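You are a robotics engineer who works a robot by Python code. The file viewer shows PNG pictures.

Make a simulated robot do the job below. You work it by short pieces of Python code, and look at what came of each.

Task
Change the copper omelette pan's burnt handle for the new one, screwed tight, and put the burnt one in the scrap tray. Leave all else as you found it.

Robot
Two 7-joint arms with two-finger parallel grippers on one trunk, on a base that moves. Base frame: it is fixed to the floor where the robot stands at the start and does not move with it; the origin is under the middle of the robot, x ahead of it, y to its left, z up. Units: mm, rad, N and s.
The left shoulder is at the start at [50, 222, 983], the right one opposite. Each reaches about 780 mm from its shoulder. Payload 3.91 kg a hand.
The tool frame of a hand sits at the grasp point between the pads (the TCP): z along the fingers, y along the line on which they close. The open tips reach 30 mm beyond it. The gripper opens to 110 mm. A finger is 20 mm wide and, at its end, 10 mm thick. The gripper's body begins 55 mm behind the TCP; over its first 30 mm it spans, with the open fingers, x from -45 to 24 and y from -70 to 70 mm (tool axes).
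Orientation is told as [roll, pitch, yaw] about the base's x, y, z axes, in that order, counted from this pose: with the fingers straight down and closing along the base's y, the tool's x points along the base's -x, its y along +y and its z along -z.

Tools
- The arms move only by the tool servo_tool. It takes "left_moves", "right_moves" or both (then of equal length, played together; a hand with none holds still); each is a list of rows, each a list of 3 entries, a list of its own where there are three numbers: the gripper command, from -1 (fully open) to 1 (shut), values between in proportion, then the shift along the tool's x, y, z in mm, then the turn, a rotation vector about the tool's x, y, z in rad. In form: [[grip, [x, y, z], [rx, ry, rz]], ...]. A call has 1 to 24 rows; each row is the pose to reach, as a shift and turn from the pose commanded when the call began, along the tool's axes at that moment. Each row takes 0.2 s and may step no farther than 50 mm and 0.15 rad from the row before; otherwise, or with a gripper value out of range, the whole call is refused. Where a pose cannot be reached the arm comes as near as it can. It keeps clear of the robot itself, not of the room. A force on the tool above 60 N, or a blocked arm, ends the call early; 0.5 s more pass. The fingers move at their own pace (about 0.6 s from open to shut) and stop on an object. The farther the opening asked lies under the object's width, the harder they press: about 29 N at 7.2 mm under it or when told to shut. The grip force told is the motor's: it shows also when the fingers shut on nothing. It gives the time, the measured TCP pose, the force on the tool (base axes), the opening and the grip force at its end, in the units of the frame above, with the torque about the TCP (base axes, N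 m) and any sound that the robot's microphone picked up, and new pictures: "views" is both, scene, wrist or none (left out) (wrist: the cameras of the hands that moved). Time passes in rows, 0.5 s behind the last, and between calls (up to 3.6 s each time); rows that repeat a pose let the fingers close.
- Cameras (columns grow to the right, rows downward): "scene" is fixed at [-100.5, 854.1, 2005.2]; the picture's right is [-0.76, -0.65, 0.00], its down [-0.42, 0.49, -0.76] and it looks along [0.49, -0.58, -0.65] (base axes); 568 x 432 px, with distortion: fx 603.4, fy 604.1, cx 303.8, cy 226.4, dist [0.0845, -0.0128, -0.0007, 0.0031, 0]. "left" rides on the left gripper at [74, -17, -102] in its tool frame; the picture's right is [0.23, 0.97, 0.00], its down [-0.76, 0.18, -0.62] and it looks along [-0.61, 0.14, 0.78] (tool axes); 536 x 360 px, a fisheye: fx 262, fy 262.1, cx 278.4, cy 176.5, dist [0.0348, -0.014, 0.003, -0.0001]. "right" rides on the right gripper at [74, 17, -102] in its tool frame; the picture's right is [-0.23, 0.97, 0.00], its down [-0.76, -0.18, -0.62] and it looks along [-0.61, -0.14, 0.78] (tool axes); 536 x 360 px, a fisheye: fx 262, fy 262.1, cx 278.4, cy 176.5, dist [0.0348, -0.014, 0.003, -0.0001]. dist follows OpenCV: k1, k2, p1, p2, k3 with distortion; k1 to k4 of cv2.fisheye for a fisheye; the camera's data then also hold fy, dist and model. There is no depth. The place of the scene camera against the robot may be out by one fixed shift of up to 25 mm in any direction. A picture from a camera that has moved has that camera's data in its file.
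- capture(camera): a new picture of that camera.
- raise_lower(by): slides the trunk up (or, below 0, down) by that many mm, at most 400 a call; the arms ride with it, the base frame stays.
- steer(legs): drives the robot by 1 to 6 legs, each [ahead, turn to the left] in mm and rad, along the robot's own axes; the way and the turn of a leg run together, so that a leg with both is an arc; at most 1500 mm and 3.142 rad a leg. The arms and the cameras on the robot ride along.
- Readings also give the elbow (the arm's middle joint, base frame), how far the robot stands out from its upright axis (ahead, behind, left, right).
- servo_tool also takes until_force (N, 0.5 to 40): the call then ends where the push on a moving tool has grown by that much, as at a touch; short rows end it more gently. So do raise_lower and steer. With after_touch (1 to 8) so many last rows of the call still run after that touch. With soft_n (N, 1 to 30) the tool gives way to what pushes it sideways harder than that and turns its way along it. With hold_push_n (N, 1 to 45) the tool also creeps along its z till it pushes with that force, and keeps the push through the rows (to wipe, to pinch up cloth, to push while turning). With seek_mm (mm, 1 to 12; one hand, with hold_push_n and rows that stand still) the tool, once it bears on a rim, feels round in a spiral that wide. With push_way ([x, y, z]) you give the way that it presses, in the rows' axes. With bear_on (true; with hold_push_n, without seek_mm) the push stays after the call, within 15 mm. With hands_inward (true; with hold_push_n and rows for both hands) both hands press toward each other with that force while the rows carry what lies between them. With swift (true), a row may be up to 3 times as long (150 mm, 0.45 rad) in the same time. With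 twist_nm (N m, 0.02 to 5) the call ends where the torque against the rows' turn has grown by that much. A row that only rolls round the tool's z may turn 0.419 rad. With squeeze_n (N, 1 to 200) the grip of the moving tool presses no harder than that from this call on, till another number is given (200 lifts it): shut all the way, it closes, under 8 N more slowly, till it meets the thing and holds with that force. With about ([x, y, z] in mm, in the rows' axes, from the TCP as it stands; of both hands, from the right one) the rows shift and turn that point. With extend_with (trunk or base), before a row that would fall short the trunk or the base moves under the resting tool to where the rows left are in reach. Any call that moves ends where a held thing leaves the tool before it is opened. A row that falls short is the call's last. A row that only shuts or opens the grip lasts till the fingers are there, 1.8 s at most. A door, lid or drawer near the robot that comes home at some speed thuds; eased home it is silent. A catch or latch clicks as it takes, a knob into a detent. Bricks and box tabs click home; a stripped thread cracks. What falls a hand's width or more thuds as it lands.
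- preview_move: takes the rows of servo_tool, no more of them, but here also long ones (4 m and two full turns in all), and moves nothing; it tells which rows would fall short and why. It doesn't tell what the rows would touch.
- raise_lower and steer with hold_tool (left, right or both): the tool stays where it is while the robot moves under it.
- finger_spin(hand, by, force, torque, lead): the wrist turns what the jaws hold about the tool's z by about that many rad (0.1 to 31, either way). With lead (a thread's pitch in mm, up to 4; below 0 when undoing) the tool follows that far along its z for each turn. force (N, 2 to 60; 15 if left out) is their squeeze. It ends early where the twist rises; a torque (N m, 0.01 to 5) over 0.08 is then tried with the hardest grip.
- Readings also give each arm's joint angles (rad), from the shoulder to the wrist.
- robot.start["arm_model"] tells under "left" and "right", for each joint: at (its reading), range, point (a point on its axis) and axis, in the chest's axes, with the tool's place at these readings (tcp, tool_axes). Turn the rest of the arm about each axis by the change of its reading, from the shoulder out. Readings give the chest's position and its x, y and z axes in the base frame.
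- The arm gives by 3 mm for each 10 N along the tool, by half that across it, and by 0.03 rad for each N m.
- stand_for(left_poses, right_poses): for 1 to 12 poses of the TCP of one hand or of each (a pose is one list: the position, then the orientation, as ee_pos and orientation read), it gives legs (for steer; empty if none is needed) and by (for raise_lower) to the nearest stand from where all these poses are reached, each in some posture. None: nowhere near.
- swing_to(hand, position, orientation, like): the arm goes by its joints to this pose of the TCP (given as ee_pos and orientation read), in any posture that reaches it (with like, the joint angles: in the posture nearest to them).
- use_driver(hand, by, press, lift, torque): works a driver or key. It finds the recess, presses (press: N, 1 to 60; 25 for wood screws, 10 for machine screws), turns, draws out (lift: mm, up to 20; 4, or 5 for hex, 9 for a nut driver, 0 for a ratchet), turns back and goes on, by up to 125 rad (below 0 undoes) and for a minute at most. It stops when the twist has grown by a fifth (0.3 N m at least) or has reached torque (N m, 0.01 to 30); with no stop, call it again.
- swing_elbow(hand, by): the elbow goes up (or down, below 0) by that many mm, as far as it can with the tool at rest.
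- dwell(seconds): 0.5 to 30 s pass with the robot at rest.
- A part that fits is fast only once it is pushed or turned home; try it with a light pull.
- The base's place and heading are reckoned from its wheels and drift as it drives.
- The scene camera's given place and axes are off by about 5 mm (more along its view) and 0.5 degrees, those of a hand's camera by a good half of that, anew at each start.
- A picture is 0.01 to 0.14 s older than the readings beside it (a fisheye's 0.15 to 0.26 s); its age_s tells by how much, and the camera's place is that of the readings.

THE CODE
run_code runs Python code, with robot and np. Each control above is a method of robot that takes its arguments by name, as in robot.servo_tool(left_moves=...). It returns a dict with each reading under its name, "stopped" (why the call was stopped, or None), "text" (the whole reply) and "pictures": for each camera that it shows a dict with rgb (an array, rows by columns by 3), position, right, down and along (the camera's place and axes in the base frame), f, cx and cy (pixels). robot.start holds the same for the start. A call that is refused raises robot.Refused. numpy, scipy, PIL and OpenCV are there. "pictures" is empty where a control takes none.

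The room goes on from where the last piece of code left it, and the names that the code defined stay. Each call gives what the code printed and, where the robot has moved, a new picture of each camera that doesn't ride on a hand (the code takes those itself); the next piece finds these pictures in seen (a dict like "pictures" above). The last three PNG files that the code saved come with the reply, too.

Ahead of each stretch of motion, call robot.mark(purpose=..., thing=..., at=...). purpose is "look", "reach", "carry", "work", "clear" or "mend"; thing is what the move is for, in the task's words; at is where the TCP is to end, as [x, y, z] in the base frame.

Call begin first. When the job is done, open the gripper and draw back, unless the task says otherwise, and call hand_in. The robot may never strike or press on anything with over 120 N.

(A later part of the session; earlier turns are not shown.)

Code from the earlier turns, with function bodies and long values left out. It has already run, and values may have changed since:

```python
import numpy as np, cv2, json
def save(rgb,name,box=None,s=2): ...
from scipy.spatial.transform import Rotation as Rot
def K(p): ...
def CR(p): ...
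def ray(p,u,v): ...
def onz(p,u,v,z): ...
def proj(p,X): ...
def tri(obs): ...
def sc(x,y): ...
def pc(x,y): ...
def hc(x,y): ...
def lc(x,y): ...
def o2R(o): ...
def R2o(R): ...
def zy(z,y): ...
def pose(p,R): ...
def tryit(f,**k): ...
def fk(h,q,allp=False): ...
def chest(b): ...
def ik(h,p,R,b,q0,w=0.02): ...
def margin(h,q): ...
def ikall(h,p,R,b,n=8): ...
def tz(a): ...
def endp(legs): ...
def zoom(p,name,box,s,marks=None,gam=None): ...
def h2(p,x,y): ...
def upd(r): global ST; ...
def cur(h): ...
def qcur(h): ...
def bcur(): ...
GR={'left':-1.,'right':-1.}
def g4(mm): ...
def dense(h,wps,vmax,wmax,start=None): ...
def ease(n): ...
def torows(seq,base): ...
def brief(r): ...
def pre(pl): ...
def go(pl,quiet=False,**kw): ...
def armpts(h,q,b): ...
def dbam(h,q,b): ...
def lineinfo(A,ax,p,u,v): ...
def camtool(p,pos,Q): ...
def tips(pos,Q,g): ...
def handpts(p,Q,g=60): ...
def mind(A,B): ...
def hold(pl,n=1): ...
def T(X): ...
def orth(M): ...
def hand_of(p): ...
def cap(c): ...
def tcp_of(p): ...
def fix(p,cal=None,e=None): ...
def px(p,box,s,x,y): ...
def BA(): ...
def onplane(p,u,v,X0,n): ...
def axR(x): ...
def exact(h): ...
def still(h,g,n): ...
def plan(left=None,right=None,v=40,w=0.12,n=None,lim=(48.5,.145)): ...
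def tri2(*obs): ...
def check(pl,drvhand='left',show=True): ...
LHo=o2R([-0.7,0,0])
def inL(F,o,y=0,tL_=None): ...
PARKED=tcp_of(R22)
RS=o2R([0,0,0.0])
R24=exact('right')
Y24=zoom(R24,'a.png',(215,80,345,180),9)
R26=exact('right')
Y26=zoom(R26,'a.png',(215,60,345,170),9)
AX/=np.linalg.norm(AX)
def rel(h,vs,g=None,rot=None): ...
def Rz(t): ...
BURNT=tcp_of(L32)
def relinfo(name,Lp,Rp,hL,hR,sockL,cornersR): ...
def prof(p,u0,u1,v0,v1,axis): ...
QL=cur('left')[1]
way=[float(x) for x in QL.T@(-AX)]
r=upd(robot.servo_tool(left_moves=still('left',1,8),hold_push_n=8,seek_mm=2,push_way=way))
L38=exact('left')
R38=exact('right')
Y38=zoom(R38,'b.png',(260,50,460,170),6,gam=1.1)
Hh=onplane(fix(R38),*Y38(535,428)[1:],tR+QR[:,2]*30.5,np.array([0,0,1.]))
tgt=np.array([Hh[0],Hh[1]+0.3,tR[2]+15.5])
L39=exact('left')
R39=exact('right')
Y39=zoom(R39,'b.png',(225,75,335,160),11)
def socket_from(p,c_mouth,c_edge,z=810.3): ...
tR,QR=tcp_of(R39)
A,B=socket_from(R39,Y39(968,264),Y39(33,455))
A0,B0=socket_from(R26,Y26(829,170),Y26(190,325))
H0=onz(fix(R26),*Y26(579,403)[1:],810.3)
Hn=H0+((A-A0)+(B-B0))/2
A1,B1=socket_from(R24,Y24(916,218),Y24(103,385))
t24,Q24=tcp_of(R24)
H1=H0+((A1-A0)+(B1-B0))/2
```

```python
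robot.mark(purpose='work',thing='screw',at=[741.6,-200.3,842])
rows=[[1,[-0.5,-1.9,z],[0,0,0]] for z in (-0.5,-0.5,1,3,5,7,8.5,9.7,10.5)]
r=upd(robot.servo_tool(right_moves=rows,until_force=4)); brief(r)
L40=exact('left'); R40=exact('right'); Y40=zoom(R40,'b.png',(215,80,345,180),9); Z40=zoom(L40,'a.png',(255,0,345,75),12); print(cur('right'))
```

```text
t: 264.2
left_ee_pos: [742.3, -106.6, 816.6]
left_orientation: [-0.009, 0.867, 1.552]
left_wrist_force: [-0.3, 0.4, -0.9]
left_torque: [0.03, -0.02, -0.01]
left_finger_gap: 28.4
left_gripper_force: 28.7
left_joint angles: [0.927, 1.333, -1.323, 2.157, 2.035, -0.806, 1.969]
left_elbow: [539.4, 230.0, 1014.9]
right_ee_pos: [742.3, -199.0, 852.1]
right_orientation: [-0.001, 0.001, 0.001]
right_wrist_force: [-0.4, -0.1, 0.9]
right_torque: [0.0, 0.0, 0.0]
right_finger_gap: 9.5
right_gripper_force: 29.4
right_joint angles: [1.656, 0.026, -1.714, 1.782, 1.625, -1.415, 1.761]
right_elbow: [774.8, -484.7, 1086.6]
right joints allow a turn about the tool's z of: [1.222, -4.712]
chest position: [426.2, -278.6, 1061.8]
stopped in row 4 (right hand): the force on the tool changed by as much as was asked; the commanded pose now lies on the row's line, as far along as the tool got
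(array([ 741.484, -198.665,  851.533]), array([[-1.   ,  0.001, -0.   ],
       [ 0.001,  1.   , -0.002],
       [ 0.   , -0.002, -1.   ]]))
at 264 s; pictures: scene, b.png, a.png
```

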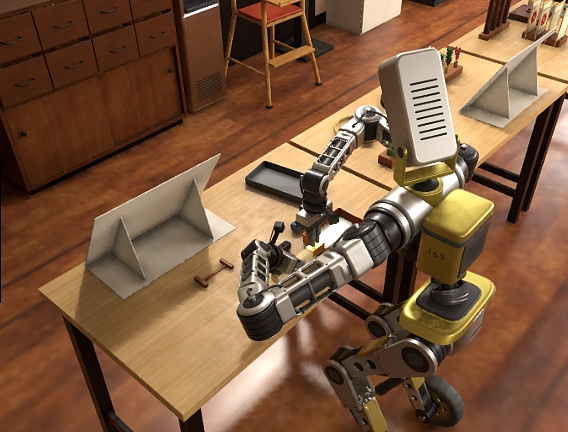

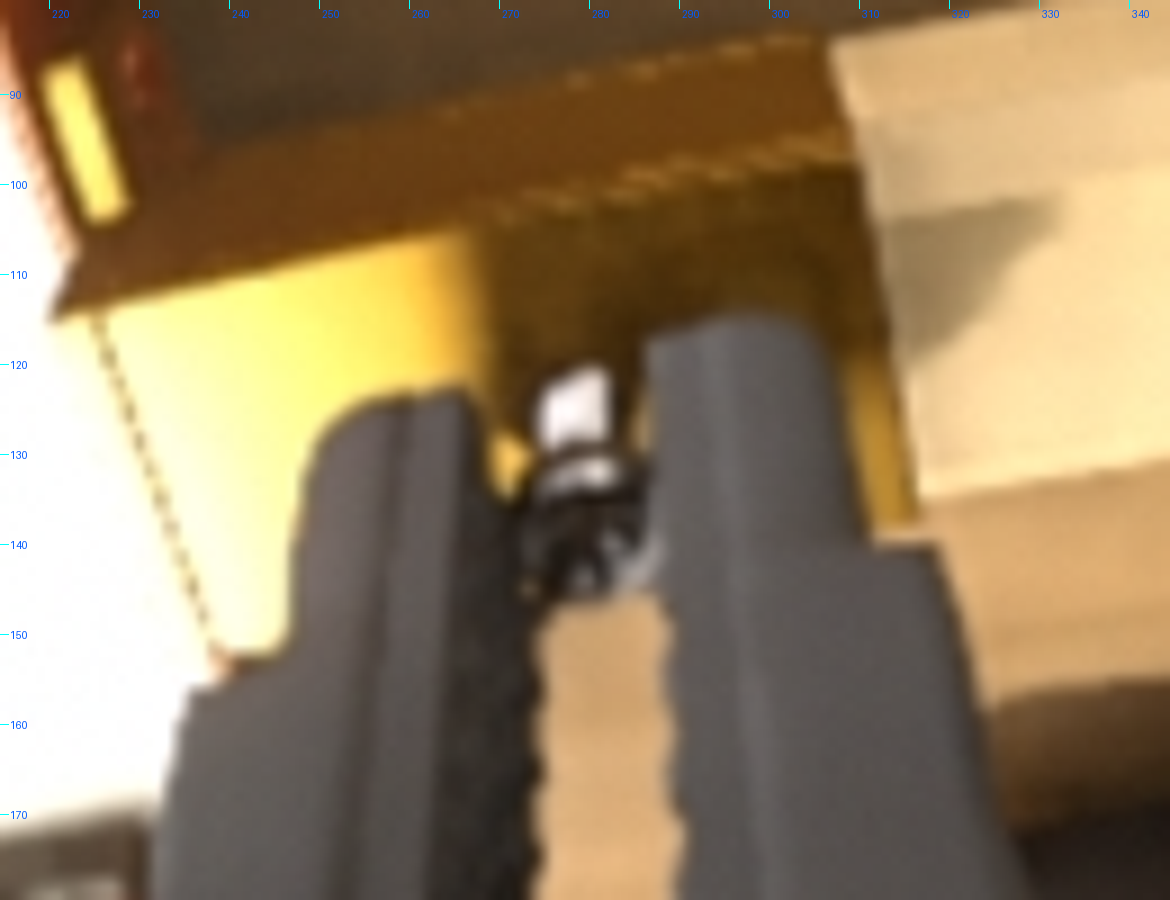

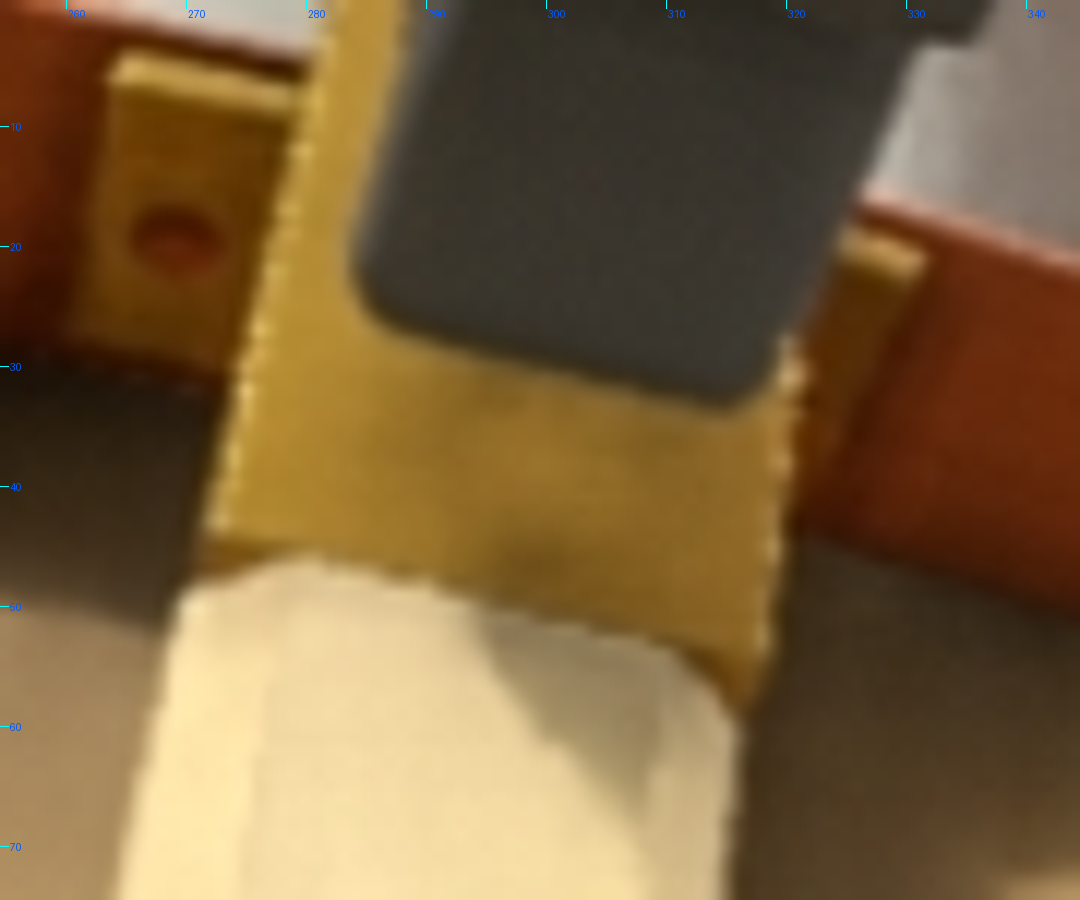

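```python
def hole_tool(p,cm,ce,zt):
    t,Q=tcp_of(p); F=fix(p); n=np.array([0,0,1.])
    A=onplane(F,*cm[1:],t-n*zt,n); B=onplane(F,*ce[1:],t-n*zt,n)
    return Q.T@(H0+((A-A0)+(B-B0))/2-t),Q.T@(A-t),Q.T@(B-t)
print(hole_tool(R24,Y24(916,218),Y24(103,385),31.5)); print(hole_tool(R39,Y39(968,264),Y39(33,455),41.2)); hn=hole_tool(R40,Y40(858,163),Y40(96,312),41.2); print(hn)
ref=hole_tool(R24,Y24(916,218),Y24(103,385),31.5)[0]
dxy=hn[0][:2]-np.array([ref[0],-0.3]); print(dxy)
rows=[[1,[float(dxy[0])*f,float(dxy[1])*f,z],[0,0,0]] for f,z in ((0,-1.5),(.7,-1.8),(1,-1.5),(1,0),(1,2),(1,4),(1,6),(1,8),(1,9.5),(1,10.5))]
r=upd(robot.servo_tool(right_moves=rows,until_force=3.5)); brief(r)
L41=exact('left'); R41=exact('right'); Y41=zoom(R41,'b.png',(215,80,345,180),9); Z41=zoom(L41,'a.png',(255,0,345,75),12); print(cur('right'))
```

```text
(array([-0.851, -0.043, 31.504]), array([13.322, 23.029, 31.421]), array([ 14.129, -28.269,  31.455]))
(array([-1.44 , -1.142, 41.216]), array([12.763, 21.973, 40.946]), array([ 13.534, -29.266,  41.567]))
(array([-0.266, -2.287, 41.205]), array([13.543, 20.571, 41.155]), array([ 15.099, -30.172,  41.268]))
[ 0.585 -1.987]
t: 267.0
left_ee_pos: [742.1, -106.7, 816.4]
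left_orientation: [-0.007, 0.867, 1.552]
left_wrist_force: [-0.8, -0.4, -1.5]
left_torque: [0.0, 0.04, -0.1]
left_finger_gap: 28.4
left_gripper_force: 29.4
left_joint angles: [0.925, 1.332, -1.323, 2.155, 2.039, -0.808, 1.967]
left_elbow: [542.7, 231.9, 1011.9]
right_ee_pos: [742.1, -201.9, 841.6]
right_orientation: [-0.001, 0.001, 0.001]
right_wrist_force: [-0.3, 0.5, -1.3]
right_torque: [0.01, -0.06, 0.01]
right_finger_gap: 9.5
right_gripper_force: 28.7
right_joint angles: [1.639, 0.033, -1.731, 1.792, 1.602, -1.401, 1.766]
right_elbow: [778.7, -482.6, 1077.7]
right joints allow a turn about the tool's z of: [1.222, -4.712]
chest position: [426.2, -278.6, 1061.8]
stopped in row 10 (right hand): the force on the tool changed by as much as was asked; the commanded pose now lies on the row's line, as far along as the tool got
(array([ 741.   , -201.14 ,  842.034]), array([[-1.   , -0.   , -0.001],
       [-0.   ,  1.   , -0.001],
       [ 0.001, -0.001, -1.   ]]))
at 267 s; pictures: scene, b.png, a.png
```

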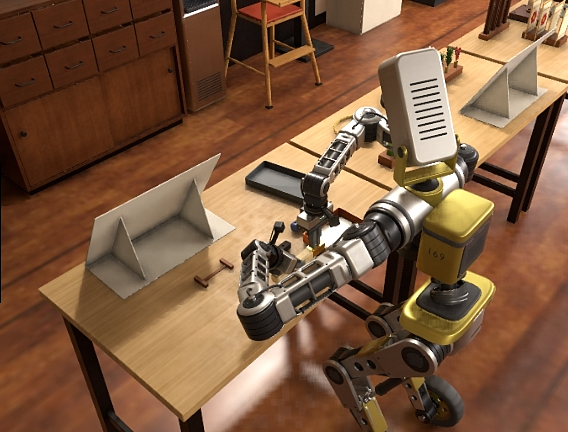

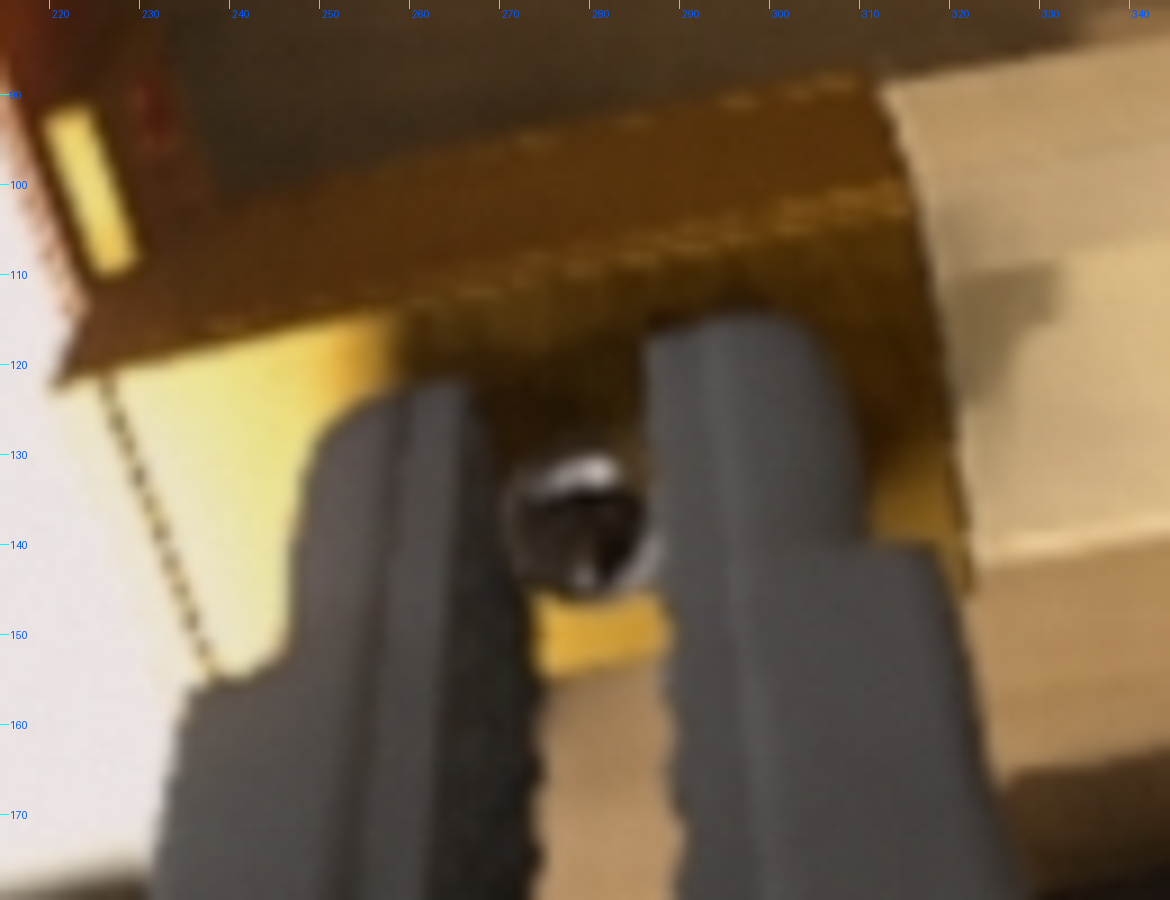

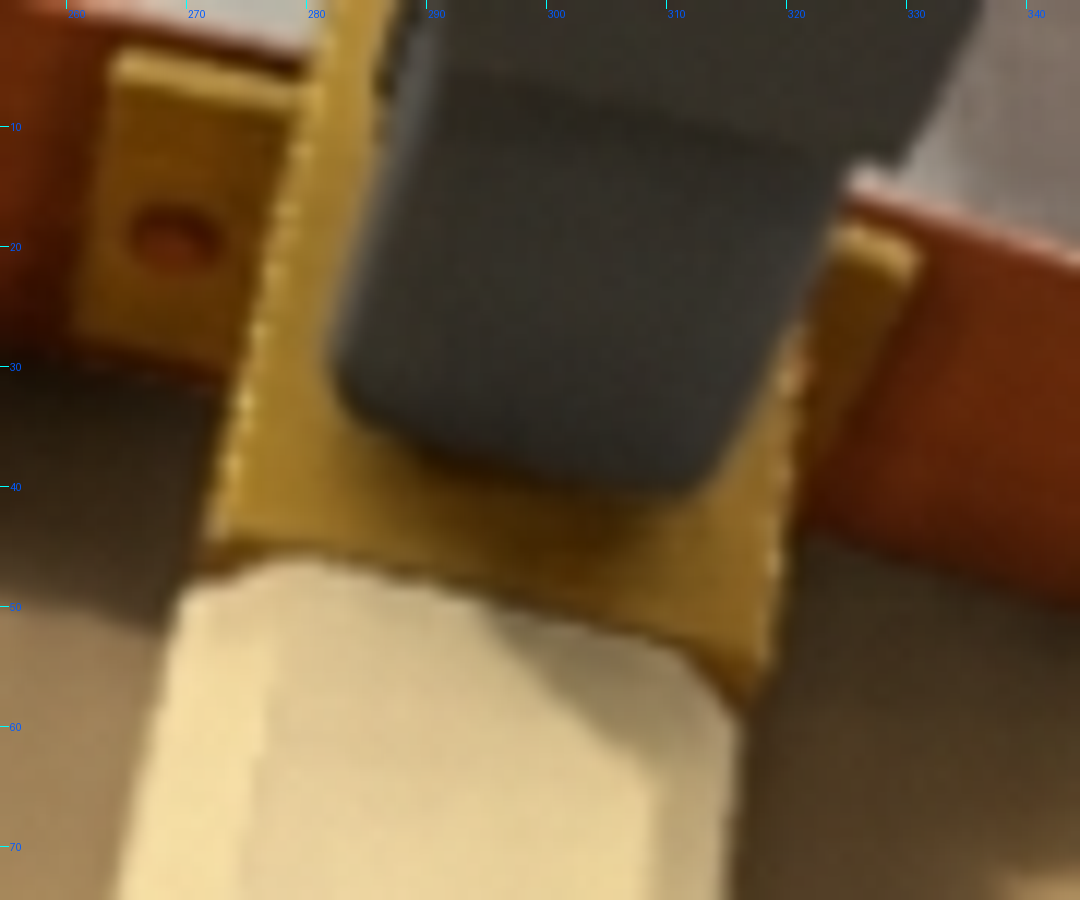

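```python
pL,QL=cur('left'); g=g4(48); GR['left']=g
WAIT=np.array([815,-40,1000.])
robot.mark(purpose='clear',thing='new handle',at=[815,-40,1000])
p2=plan(left=[(pL+[0,22,42],QL),(WAIT,LHo,g4(48))],v=36,w=.135)
pl={'left':[(pL,QL,g)]*2+p2['left']}; check(pl,None,show=True)
go(pl,quiet=True)
R42=exact('right')
robot.mark(purpose='work',thing='screw',at=[741,-201,841])
r=upd(robot.finger_spin(hand='right',by=8,force=15,torque=0.06,lead=0.8)); print(r['text'])
R43=exact('right'); L43=exact('left'); Y43=zoom(R43,'b.png',(215,80,345,180),9); save(L43['rgb'],'a.png')
```

```text
(15, 0.36, 0, 0.43, 0, None)
(15, 0.36, 0, 0.43, 0, None)
(21, 0.35, 0, 0.43, 0, None)
(42, 0.34, 0, 0.43, 0, None)
(43, 0.33, 0, 0.43, 0, None)
(31, 0.33, 0, 0.43, 0, None)
(25, 0.35, 0, 0.43, 0, None)
(24, 0.36, 0, 0.43, 0, None)
(28, 0.39, 0, 0.43, 0, None)
(35, 0.42, 0, 0.43, 0, None)
(44, 0.45, 0, 0.43, 0, None)
(53, 0.49, 0, 0.43, 0, None)
(61, 0.53, 0, 0.43, 0, None)
(68, 0.54, 0, 0.43, 0, None)
(74, 0.52, 0, 0.43, 0, None)
(77, 0.51, 0, 0.43, 0, None)
(77, 0.5, 0, 0.43, 0, None)
{'left': array([ 1.291,  1.221, -0.947,  1.876,  2.144, -1.503,  0.701]), 'right': array([ 1.64 ,  0.028, -1.729,  1.788,  1.606, -1.404,  1.767])}
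t: 302.5
left_ee_pos: [814.7, -40.5, 1000.6]
left_orientation: [-0.7, -0.001, -0.001]
left_wrist_force: [-0.1, 0.2, 0.1]
left_mean force: [0.14, -0.12, -0.03]
left_torque: [-0.02, -0.03, -0.02]
left_finger_gap: 47.7
left_gripper_force: 0.0
left_joint angles: [1.299, 1.223, -0.965, 1.881, 2.143, -1.492, 0.696]
left_elbow: [581.8, 224.2, 1043.1]
right_ee_pos: [742.1, -201.5, 842.7]
right_orientation: [-0.011, -0.001, 1.421]
right_wrist_force: [0.6, 0.0, -0.3]
right_mean force: [-0.04, 0.03, -0.01]
right_torque: [0.03, 0.03, -0.01]
right_finger_gap: 18.0
right_gripper_force: 0.0
right_joint angles: [1.37, 0.042, -1.499, 1.794, 1.379, -1.677, 0.33]
right_elbow: [770.7, -486.4, 1008.0]
trunk travel left (down, up): [-304.0, 178.0]
robot x, y, heading: [428.0, -277.4, 0.012]
stands out: [443.0, 293.0, 565.0, 293.0]
chest position: [426.2, -278.8, 1064.2]
chest axes: [[0.9999, 0.0164, 0.0], [-0.0164, 0.9999, 0.0], [0.0, 0.0, 1.0]]
fingers rolled: 7.994
strokes: 4
at 303 s; pictures: scene, b.png, a.png
```

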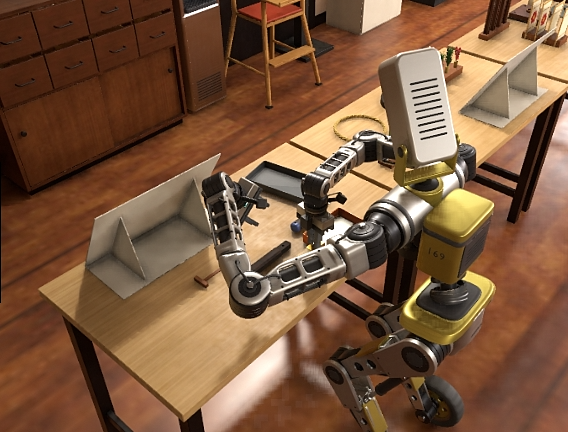

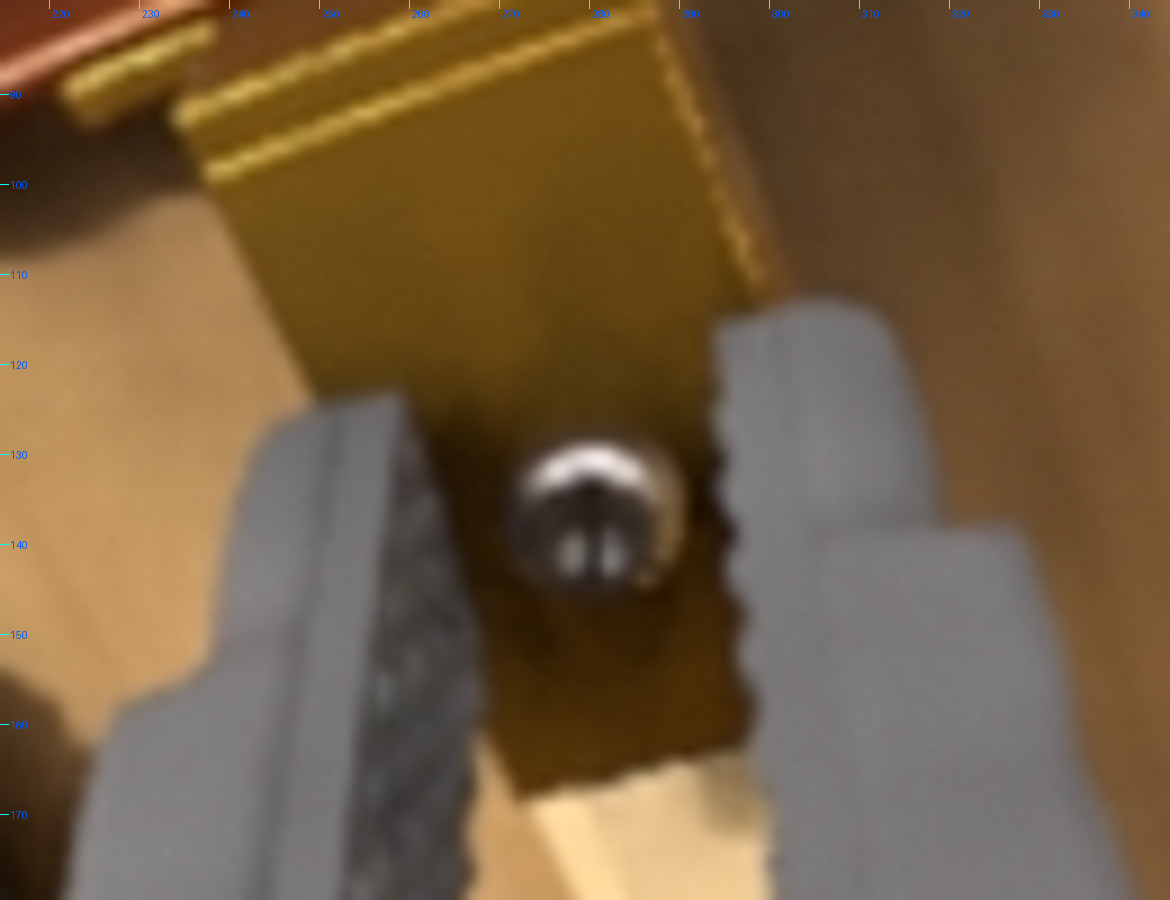

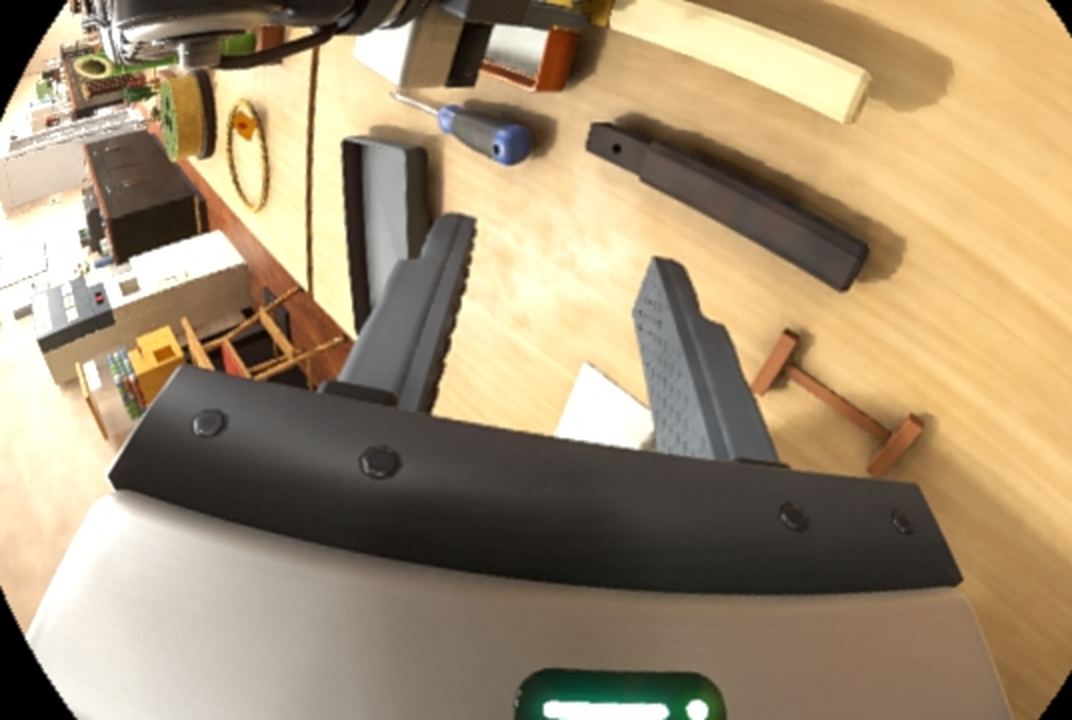

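```python
F=fix(L43); Z43=zoom(L43,'a.png',(180,30,450,160),4)
print('hole',onz(F,*h2(L43,616,148)[1:],781),'end',[onz(F,*h2(L43,*q)[1:],784) for q in [(862,252),(843,283)]],'drv hole',onz(F,*h2(L43,499,148)[1:],788),'tip',onz(F,*h2(L43,392,95)[1:],762))
print(PARKED, BURNT[0])
pR,QR=cur('right'); pL,QL=cur('left')
BP=np.array([834.5,-118,791.5]); RB=o2R([0,0,np.pi/2])
plB=plan(right=[(pR+[3,3,28],QR,g4(30)),(BP+[-8,-6,62],RB,g4(48)),(BP+[0,0,32],RB,g4(48))],left=[(np.array([790,70,1000.]),LHo)],v=26)
check(plB,None); pre(plB)
pre({'right':plB['right']+[(BP,RB,0)],'left':plB['left']+[plB['left'][-1]]})
```

```text
hole [ 834.004 -167.176  781.   ] end [array([820.051,   4.196, 784.   ]), array([841.672,   3.108, 784.   ])] drv hole [ 869.271 -265.056  788.   ] tip [ 874.022 -454.725  762.   ]
(array([ 867.867, -305.891,  791.033]), array([[-0.022,  1.   ,  0.001],
       [ 1.   ,  0.022,  0.001],
       [ 0.001,  0.001, -1.   ]])) [834.565 -69.877 791.741]
(87, 0.51, 0, 0.32, 0, None)
(92, 0.5, 0, 0.29, 0, None)
(96, 0.48, 0, 0.29, 0, None)
(87, 0.45, 0, 0.31, 0, None)
(77, 0.43, 0, 0.26, 0, None)
(77, 0.41, 0, 0.19, 0, None)
(87, 0.38, 0, 0.15, 0, None)
(93, 0.36, 0, 0.13, 0, None)
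(95, 0.36, 0, 0.13, 0, None)
{'left': array([ 1.245,  1.458, -0.946,  1.726,  2.26 , -1.651,  0.377]), 'right': array([ 1.392, -0.275, -1.517,  1.073,  1.371, -1.578, -0.212])}
9 rows
every row is in reach
10 rows
every row is in reach
at 303 s; pictures: scene, a.png
```

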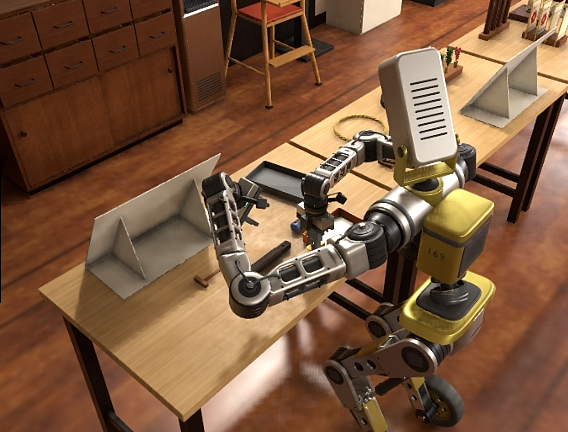

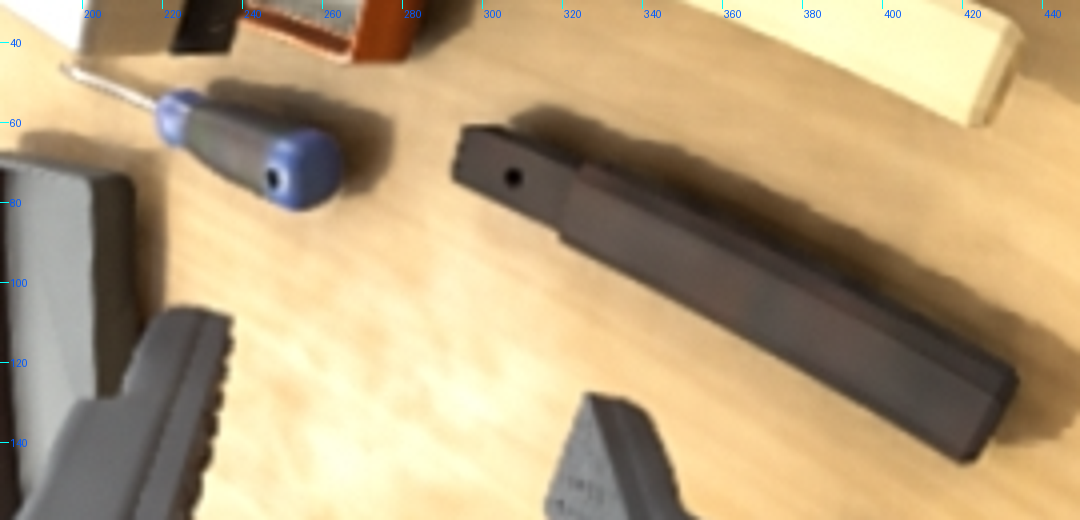

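```python
BP=np.array([833.1,-114,792.]); RB=o2R([0,0,np.pi/2+.018])
robot.mark(purpose='reach',thing='burnt handle',at=[833,-114,792])
plB=plan(right=[(pR+[3,3,28],QR,g4(30)),(BP+[-8,-6,62],RB,g4(48)),(BP+[0,0,30],RB,g4(48))],left=[(np.array([790,70,1000.]),LHo)],v=26)
go(plB,quiet=True)
R44=exact('right'); save(R44['rgb'],'a.png'); tR,QR=tcp_of(R44); F=fix(R44)
zoom(R44,'b.png',(200,0,360,220),5,marks=[BP+RB@np.array([x,y,8]) for x in (-40,0,27) for y in (-10,10)],gam=.7)
```

```text
at 305 s; pictures: scene, a.png, b.png
```

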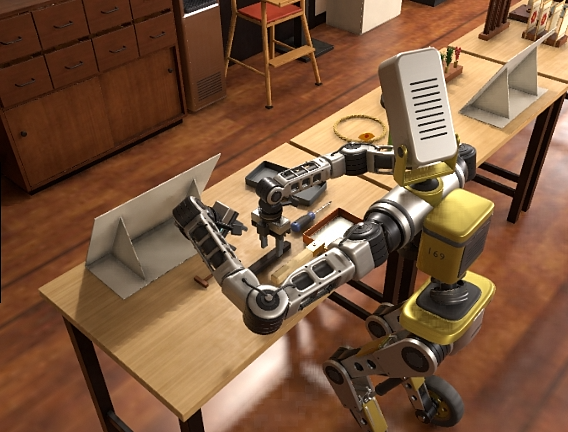

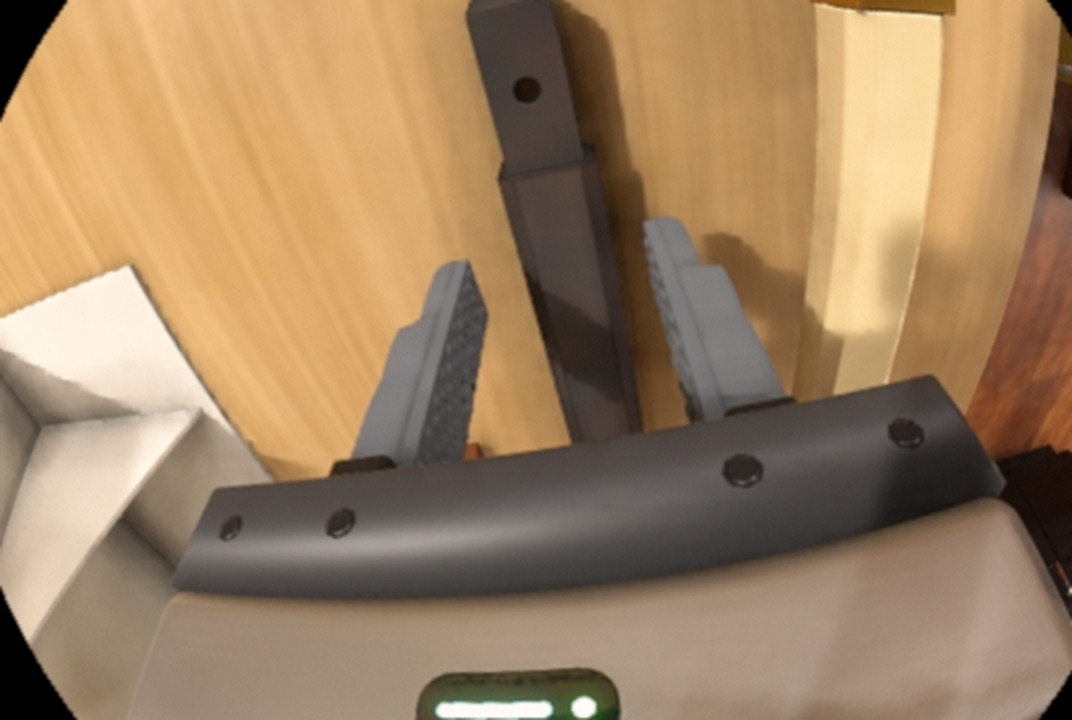

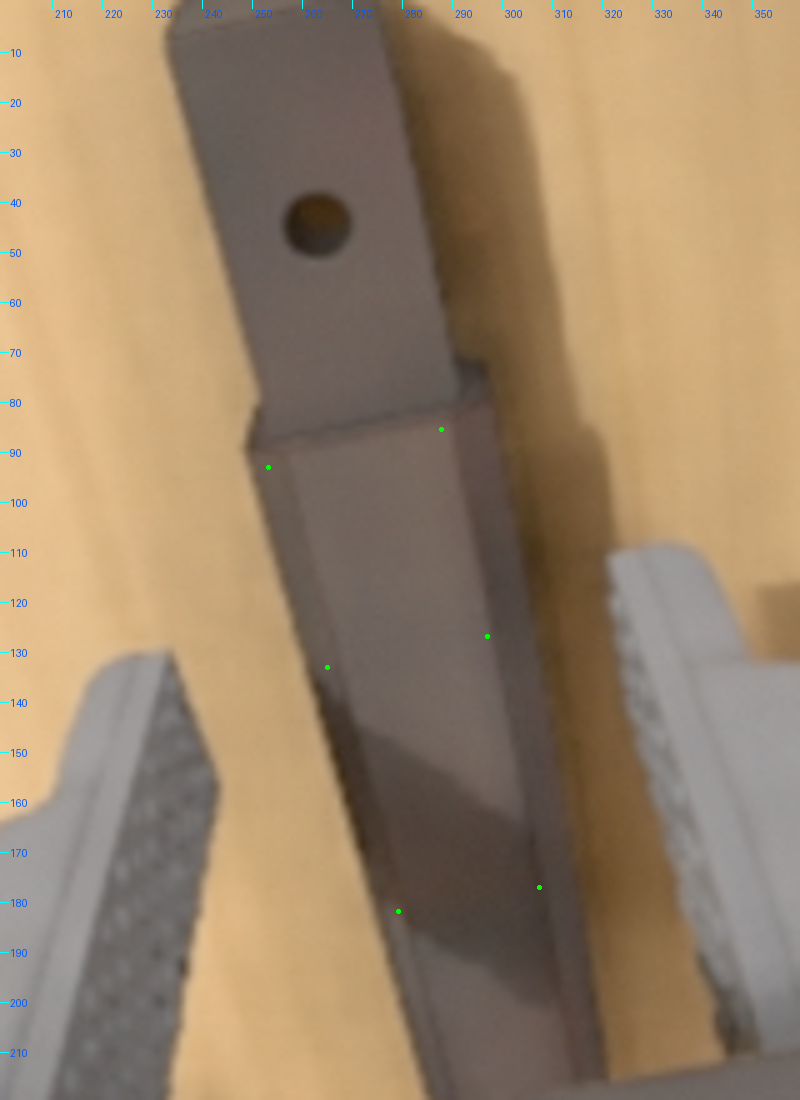

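```python
pl=plan(right=[(BP,RB,g4(44))],v=14); pl['right']+=[(BP,RB,1.)]*3
r=go(pl,quiet=True); print(r['right_finger_gap'],r['right_wrist_force'])
assert 26<r['right_finger_gap']<31
TP=np.array([1023,-427,794.]); RT=o2R([0,0,.165])
robot.mark(purpose='carry',thing='burnt handle to the scrap tray',at=[1023,-427,794])
pl=plan(right=[(BP+[0,-6,45],RB),(np.array([890,-275,858.]),o2R([0,0,1.05])),(TP+[-4,3,52],RT),(TP+[0,0,36],RT)],v=36); r=pre(pl)
print([(p+Q@np.array([-118,0,20])).round() for p,Q,g in pl['right']])
if 'every row' in r['text']:
    go(pl); R45=exact('right'); save(R45['rgb'],'a.png')
```

```text
28.3 [-0.2, -0.2, 0.3]
16 rows
every row is in reach
[array([831.,   3., 781.]), array([831.,   1., 807.]), array([841., -10., 822.]), array([864., -41., 829.]), array([891., -85., 834.]), array([ 920., -132.,  837.]), array([ 948., -172.,  838.]), array([ 976., -206.,  838.]), array([1006., -240.,  838.]), array([1035., -275.,  837.]), array([1064., -309.,  835.]), array([1090., -341.,  834.]), array([1113., -371.,  831.]), array([1131., -397.,  827.]), array([1138., -406.,  819.]), array([1139., -408.,  810.])]
t: 310.7
left_ee_pos: [789.7, 69.7, 999.9]
left_orientation: [-0.698, -0.003, -0.002]
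left_wrist_force: [-0.3, -0.7, 0.1]
left_torque: [0.0, -0.01, 0.0]
left_finger_gap: 47.7
left_gripper_force: 0.2
left_joint angles: [1.222, 1.456, -0.913, 1.73, 2.257, -1.656, 0.384]
left_elbow: [519.0, 238.0, 1060.2]
right_ee_pos: [1024.9, -427.5, 827.5]
right_orientation: [0.008, 0.002, 0.171]
right_wrist_force: [-0.5, -0.3, -0.1]
right_torque: [0.01, 0.03, 0.0]
right_finger_gap: 28.2
right_gripper_force: 28.9
right_joint angles: [1.403, 0.286, -1.36, 0.827, 1.349, -1.581, 0.368]
right_elbow: [766.6, -559.0, 1018.1]
right joints allow a turn about the tool's z of: [2.618, -3.316]
chest position: [426.6, -278.2, 1063.4]
at 311 s; pictures: scene, a.png
```

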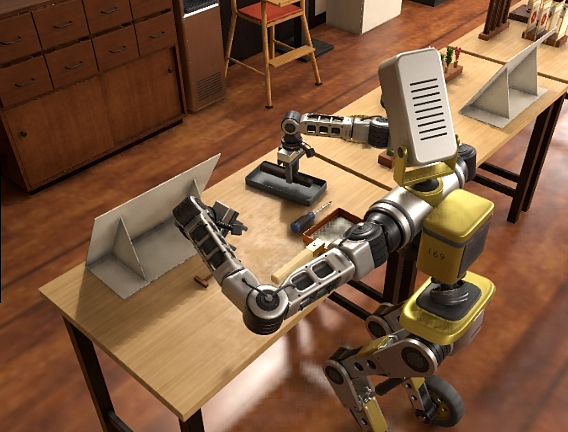

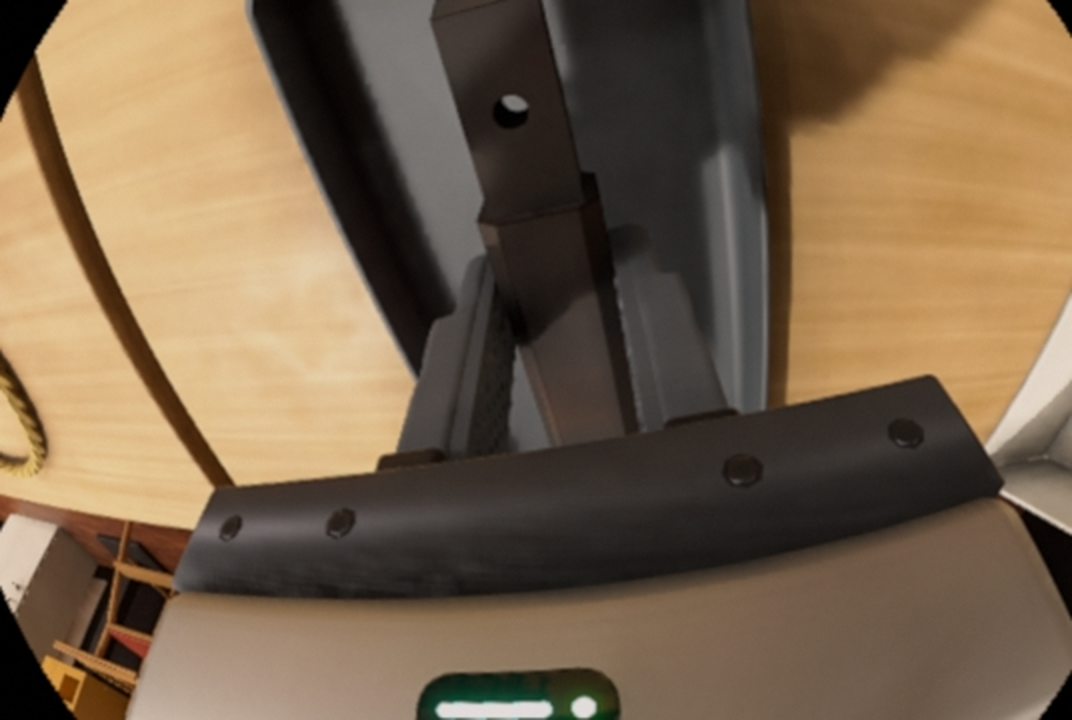

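```python
exact('right')
r=go(plan(right=[(TP+[0,0,-6],RT)],n=9),until_force=2.5)
R46=exact('right'); save(R46['rgb'],'a.png')
```

```text
STOPPED stopped in row 8 (right hand): the force on the tool changed by as much as was asked; the commanded pose now lies on the row's line, as far along as the tool got
t: 313.1
left_ee_pos: [789.5, 69.9, 999.7]
left_orientation: [-0.7, -0.001, -0.002]
left_wrist_force: [0.4, -0.4, 0.1]
left_torque: [0.02, -0.02, 0.02]
left_finger_gap: 47.7
left_gripper_force: 0.2
left_joint angles: [1.222, 1.456, -0.913, 1.73, 2.257, -1.656, 0.384]
left_elbow: [519.0, 238.0, 1060.2]
right_ee_pos: [1022.4, -427.7, 795.2]
right_orientation: [0.001, -0.003, 0.166]
right_wrist_force: [-0.8, -0.1, 0.7]
right_torque: [0.02, 0.03, -0.04]
right_finger_gap: 28.2
right_gripper_force: 29.0
right_joint angles: [1.349, 0.284, -1.365, 0.826, 1.318, -1.527, 0.379]
right_elbow: [763.7, -557.2, 1001.5]
right joints allow a turn about the tool's z of: [2.618, -3.316]
chest position: [426.6, -278.1, 1063.4]
stopped in row 8 (right hand): the force on the tool changed by as much as was asked; the commanded pose now lies on the row's line, as far along as the tool got
at 313 s; pictures: scene, a.png
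```

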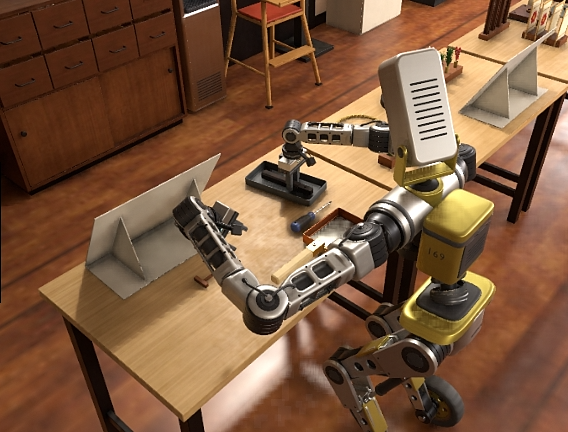

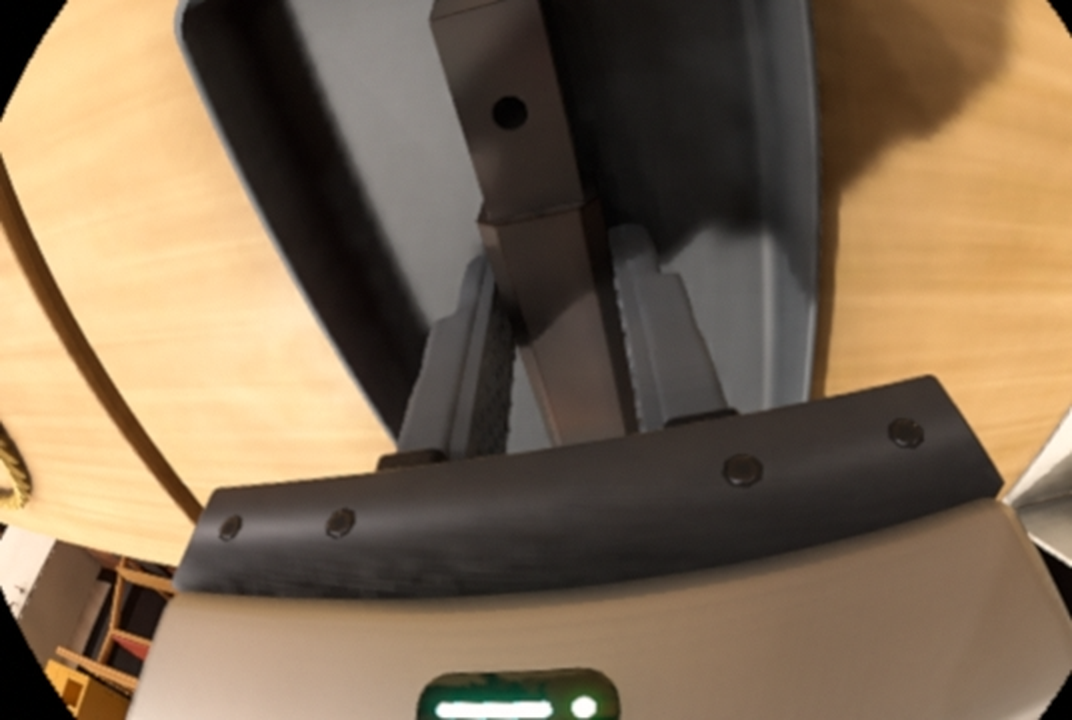

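```python
pR,QR=cur('right'); g=g4(44); GR['right']=g
PK,QK=PARKED; QK=zy([0,0,-1],QK[:,1])
robot.mark(purpose='reach',thing='screwdriver',at=[868,-306,791])
p2=plan(right=[(pR+[-2,0,52],QR),(np.array([935,-360,862.]),o2R([0,0,-.75]),g4(48)),(PK+[0,0,42],QK,g4(48))],v=34,w=.13)
go({'right':[(pR,QR,g)]*2+hold(p2)['right']})
R47=exact('right'); save(R47['rgb'],'a.png'); tR,QR=tcp_of(R47)
Y47=zoom(fix(R47),'b.png',(200,0,360,220),5,marks=[PK+QK@np.array([x,y,17.3-.087*x]) for x in (50,0,-45,-100) for y in (-16,0,16)],gam=.7)
```

```text
t: 317.4
left_ee_pos: [789.6, 69.8, 999.8]
left_orientation: [-0.7, -0.001, -0.002]
left_wrist_force: [0.0, -0.5, -0.5]
left_torque: [-0.01, -0.02, 0.01]
left_finger_gap: 47.7
left_gripper_force: 0.0
left_joint angles: [1.223, 1.456, -0.913, 1.73, 2.257, -1.656, 0.384]
left_elbow: [519.0, 238.0, 1060.2]
right_ee_pos: [866.4, -306.5, 834.9]
right_orientation: [0.005, -0.003, -1.544]
right_wrist_force: [-1.0, 0.4, -0.2]
right_torque: [-0.01, 0.04, -0.02]
right_finger_gap: 47.6
right_gripper_force: 0.1
right_joint angles: [1.23, 0.312, -1.26, 1.62, 1.244, -1.777, 2.78]
right_elbow: [754.3, -570.8, 973.0]
right joints allow a turn about the tool's z of: [0.349, -5.76]
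chest position: [426.5, -278.1, 1063.2]
at 317 s; pictures: scene, a.png, b.png
```

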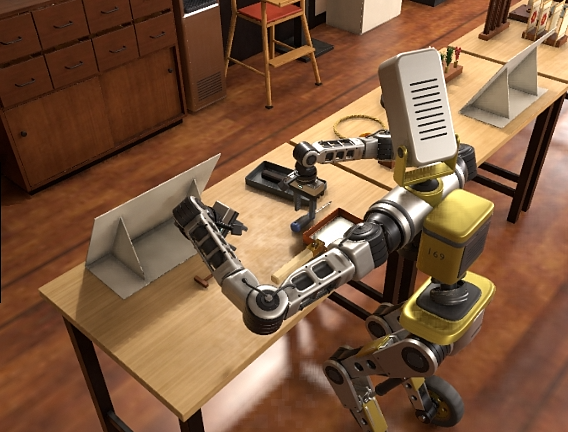

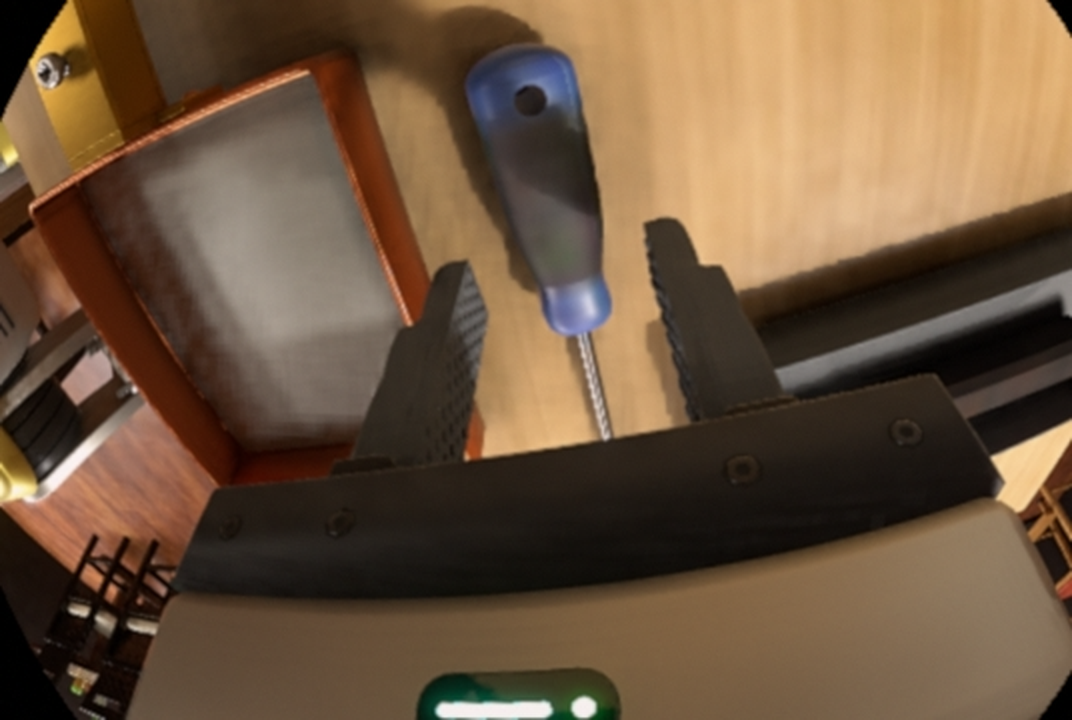

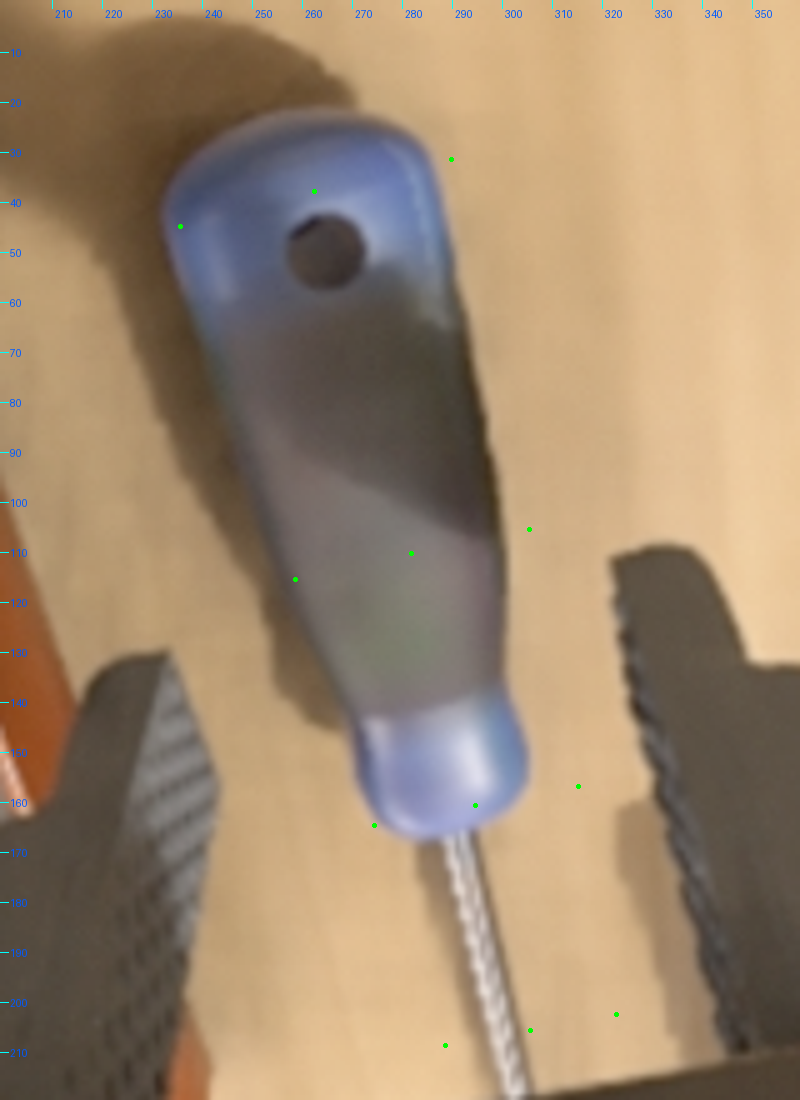

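```python
F=fix(R47); pts=[]
for q,z in [((165,225),778),((442,200),778),((275,520),775),((500,500),775),((355,770),772),((529,755),772),((459,835),770),((520,1095),764)]:
    X=QR.T@(onz(F,*Y47(*q)[1:],z)-tR); pts.append(X); print(X)
pts=np.array(pts); c=np.array([(pts[0]+pts[1])/2,(pts[2]+pts[3])/2,(pts[4]+pts[5])/2,pts[6],pts[7]]); k=np.polyfit(c[:,0],c[:,1],1); print(k, QR.T@(PK-tR))
GP=tR+QR@np.array([(QR.T@(PK-tR))[0],k[1],0]); GP[2]=791.3; QG=zy([0,0,-1],(QR@Rot.from_rotvec([0,0,k[0]]).as_matrix())[:,1])
pl=plan(right=[(GP+[0,0,25],QG,g4(46)),(GP,QG,g4(46))],v=14); pl['right']+=[(GP,QG,1.)]*3
go(pl); R48=exact('right'); save(R48['rgb'],'a.png')
```

```text
[ 51.66  -16.112  55.508]
[46.472 15.531 55.692]
[ 10.528 -14.509  58.513]
[ 6.41  14.428 58.682]
[-31.893 -14.651  61.509]
[-35.346  10.984  61.658]
[-48.802  -2.297  63.579]
[-117.229   -3.907   69.564]
[ 0.024 -0.987] [ 0.942  1.566 42.573]
t: 319.8
left_ee_pos: [789.6, 69.8, 999.8]
left_orientation: [-0.7, -0.001, -0.002]
left_wrist_force: [0.1, 0.4, 0.4]
left_mean force: [-0.24, 0.49, -0.18]
left_torque: [0.0, -0.02, 0.0]
left_finger_gap: 47.7
left_gripper_force: 0.1
left_joint angles: [1.223, 1.456, -0.913, 1.73, 2.257, -1.656, 0.384]
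left_elbow: [519.0, 238.0, 1060.2]
right_ee_pos: [866.5, -304.6, 791.4]
right_orientation: [-0.006, -0.003, -1.569]
right_wrist_force: [0.1, 0.3, -0.5]
right_mean force: [0.09, -0.04, -0.15]
right_torque: [0.0, 0.01, 0.02]
right_finger_gap: 32.7
right_gripper_force: 28.9
right_joint angles: [1.155, 0.305, -1.299, 1.576, 1.176, -1.707, 2.779]
right_elbow: [749.1, -566.4, 950.6]
right joints allow a turn about the tool's z of: [0.349, -5.76]
chest position: [426.6, -278.2, 1063.2]
at 320 s; pictures: scene, a.png
```

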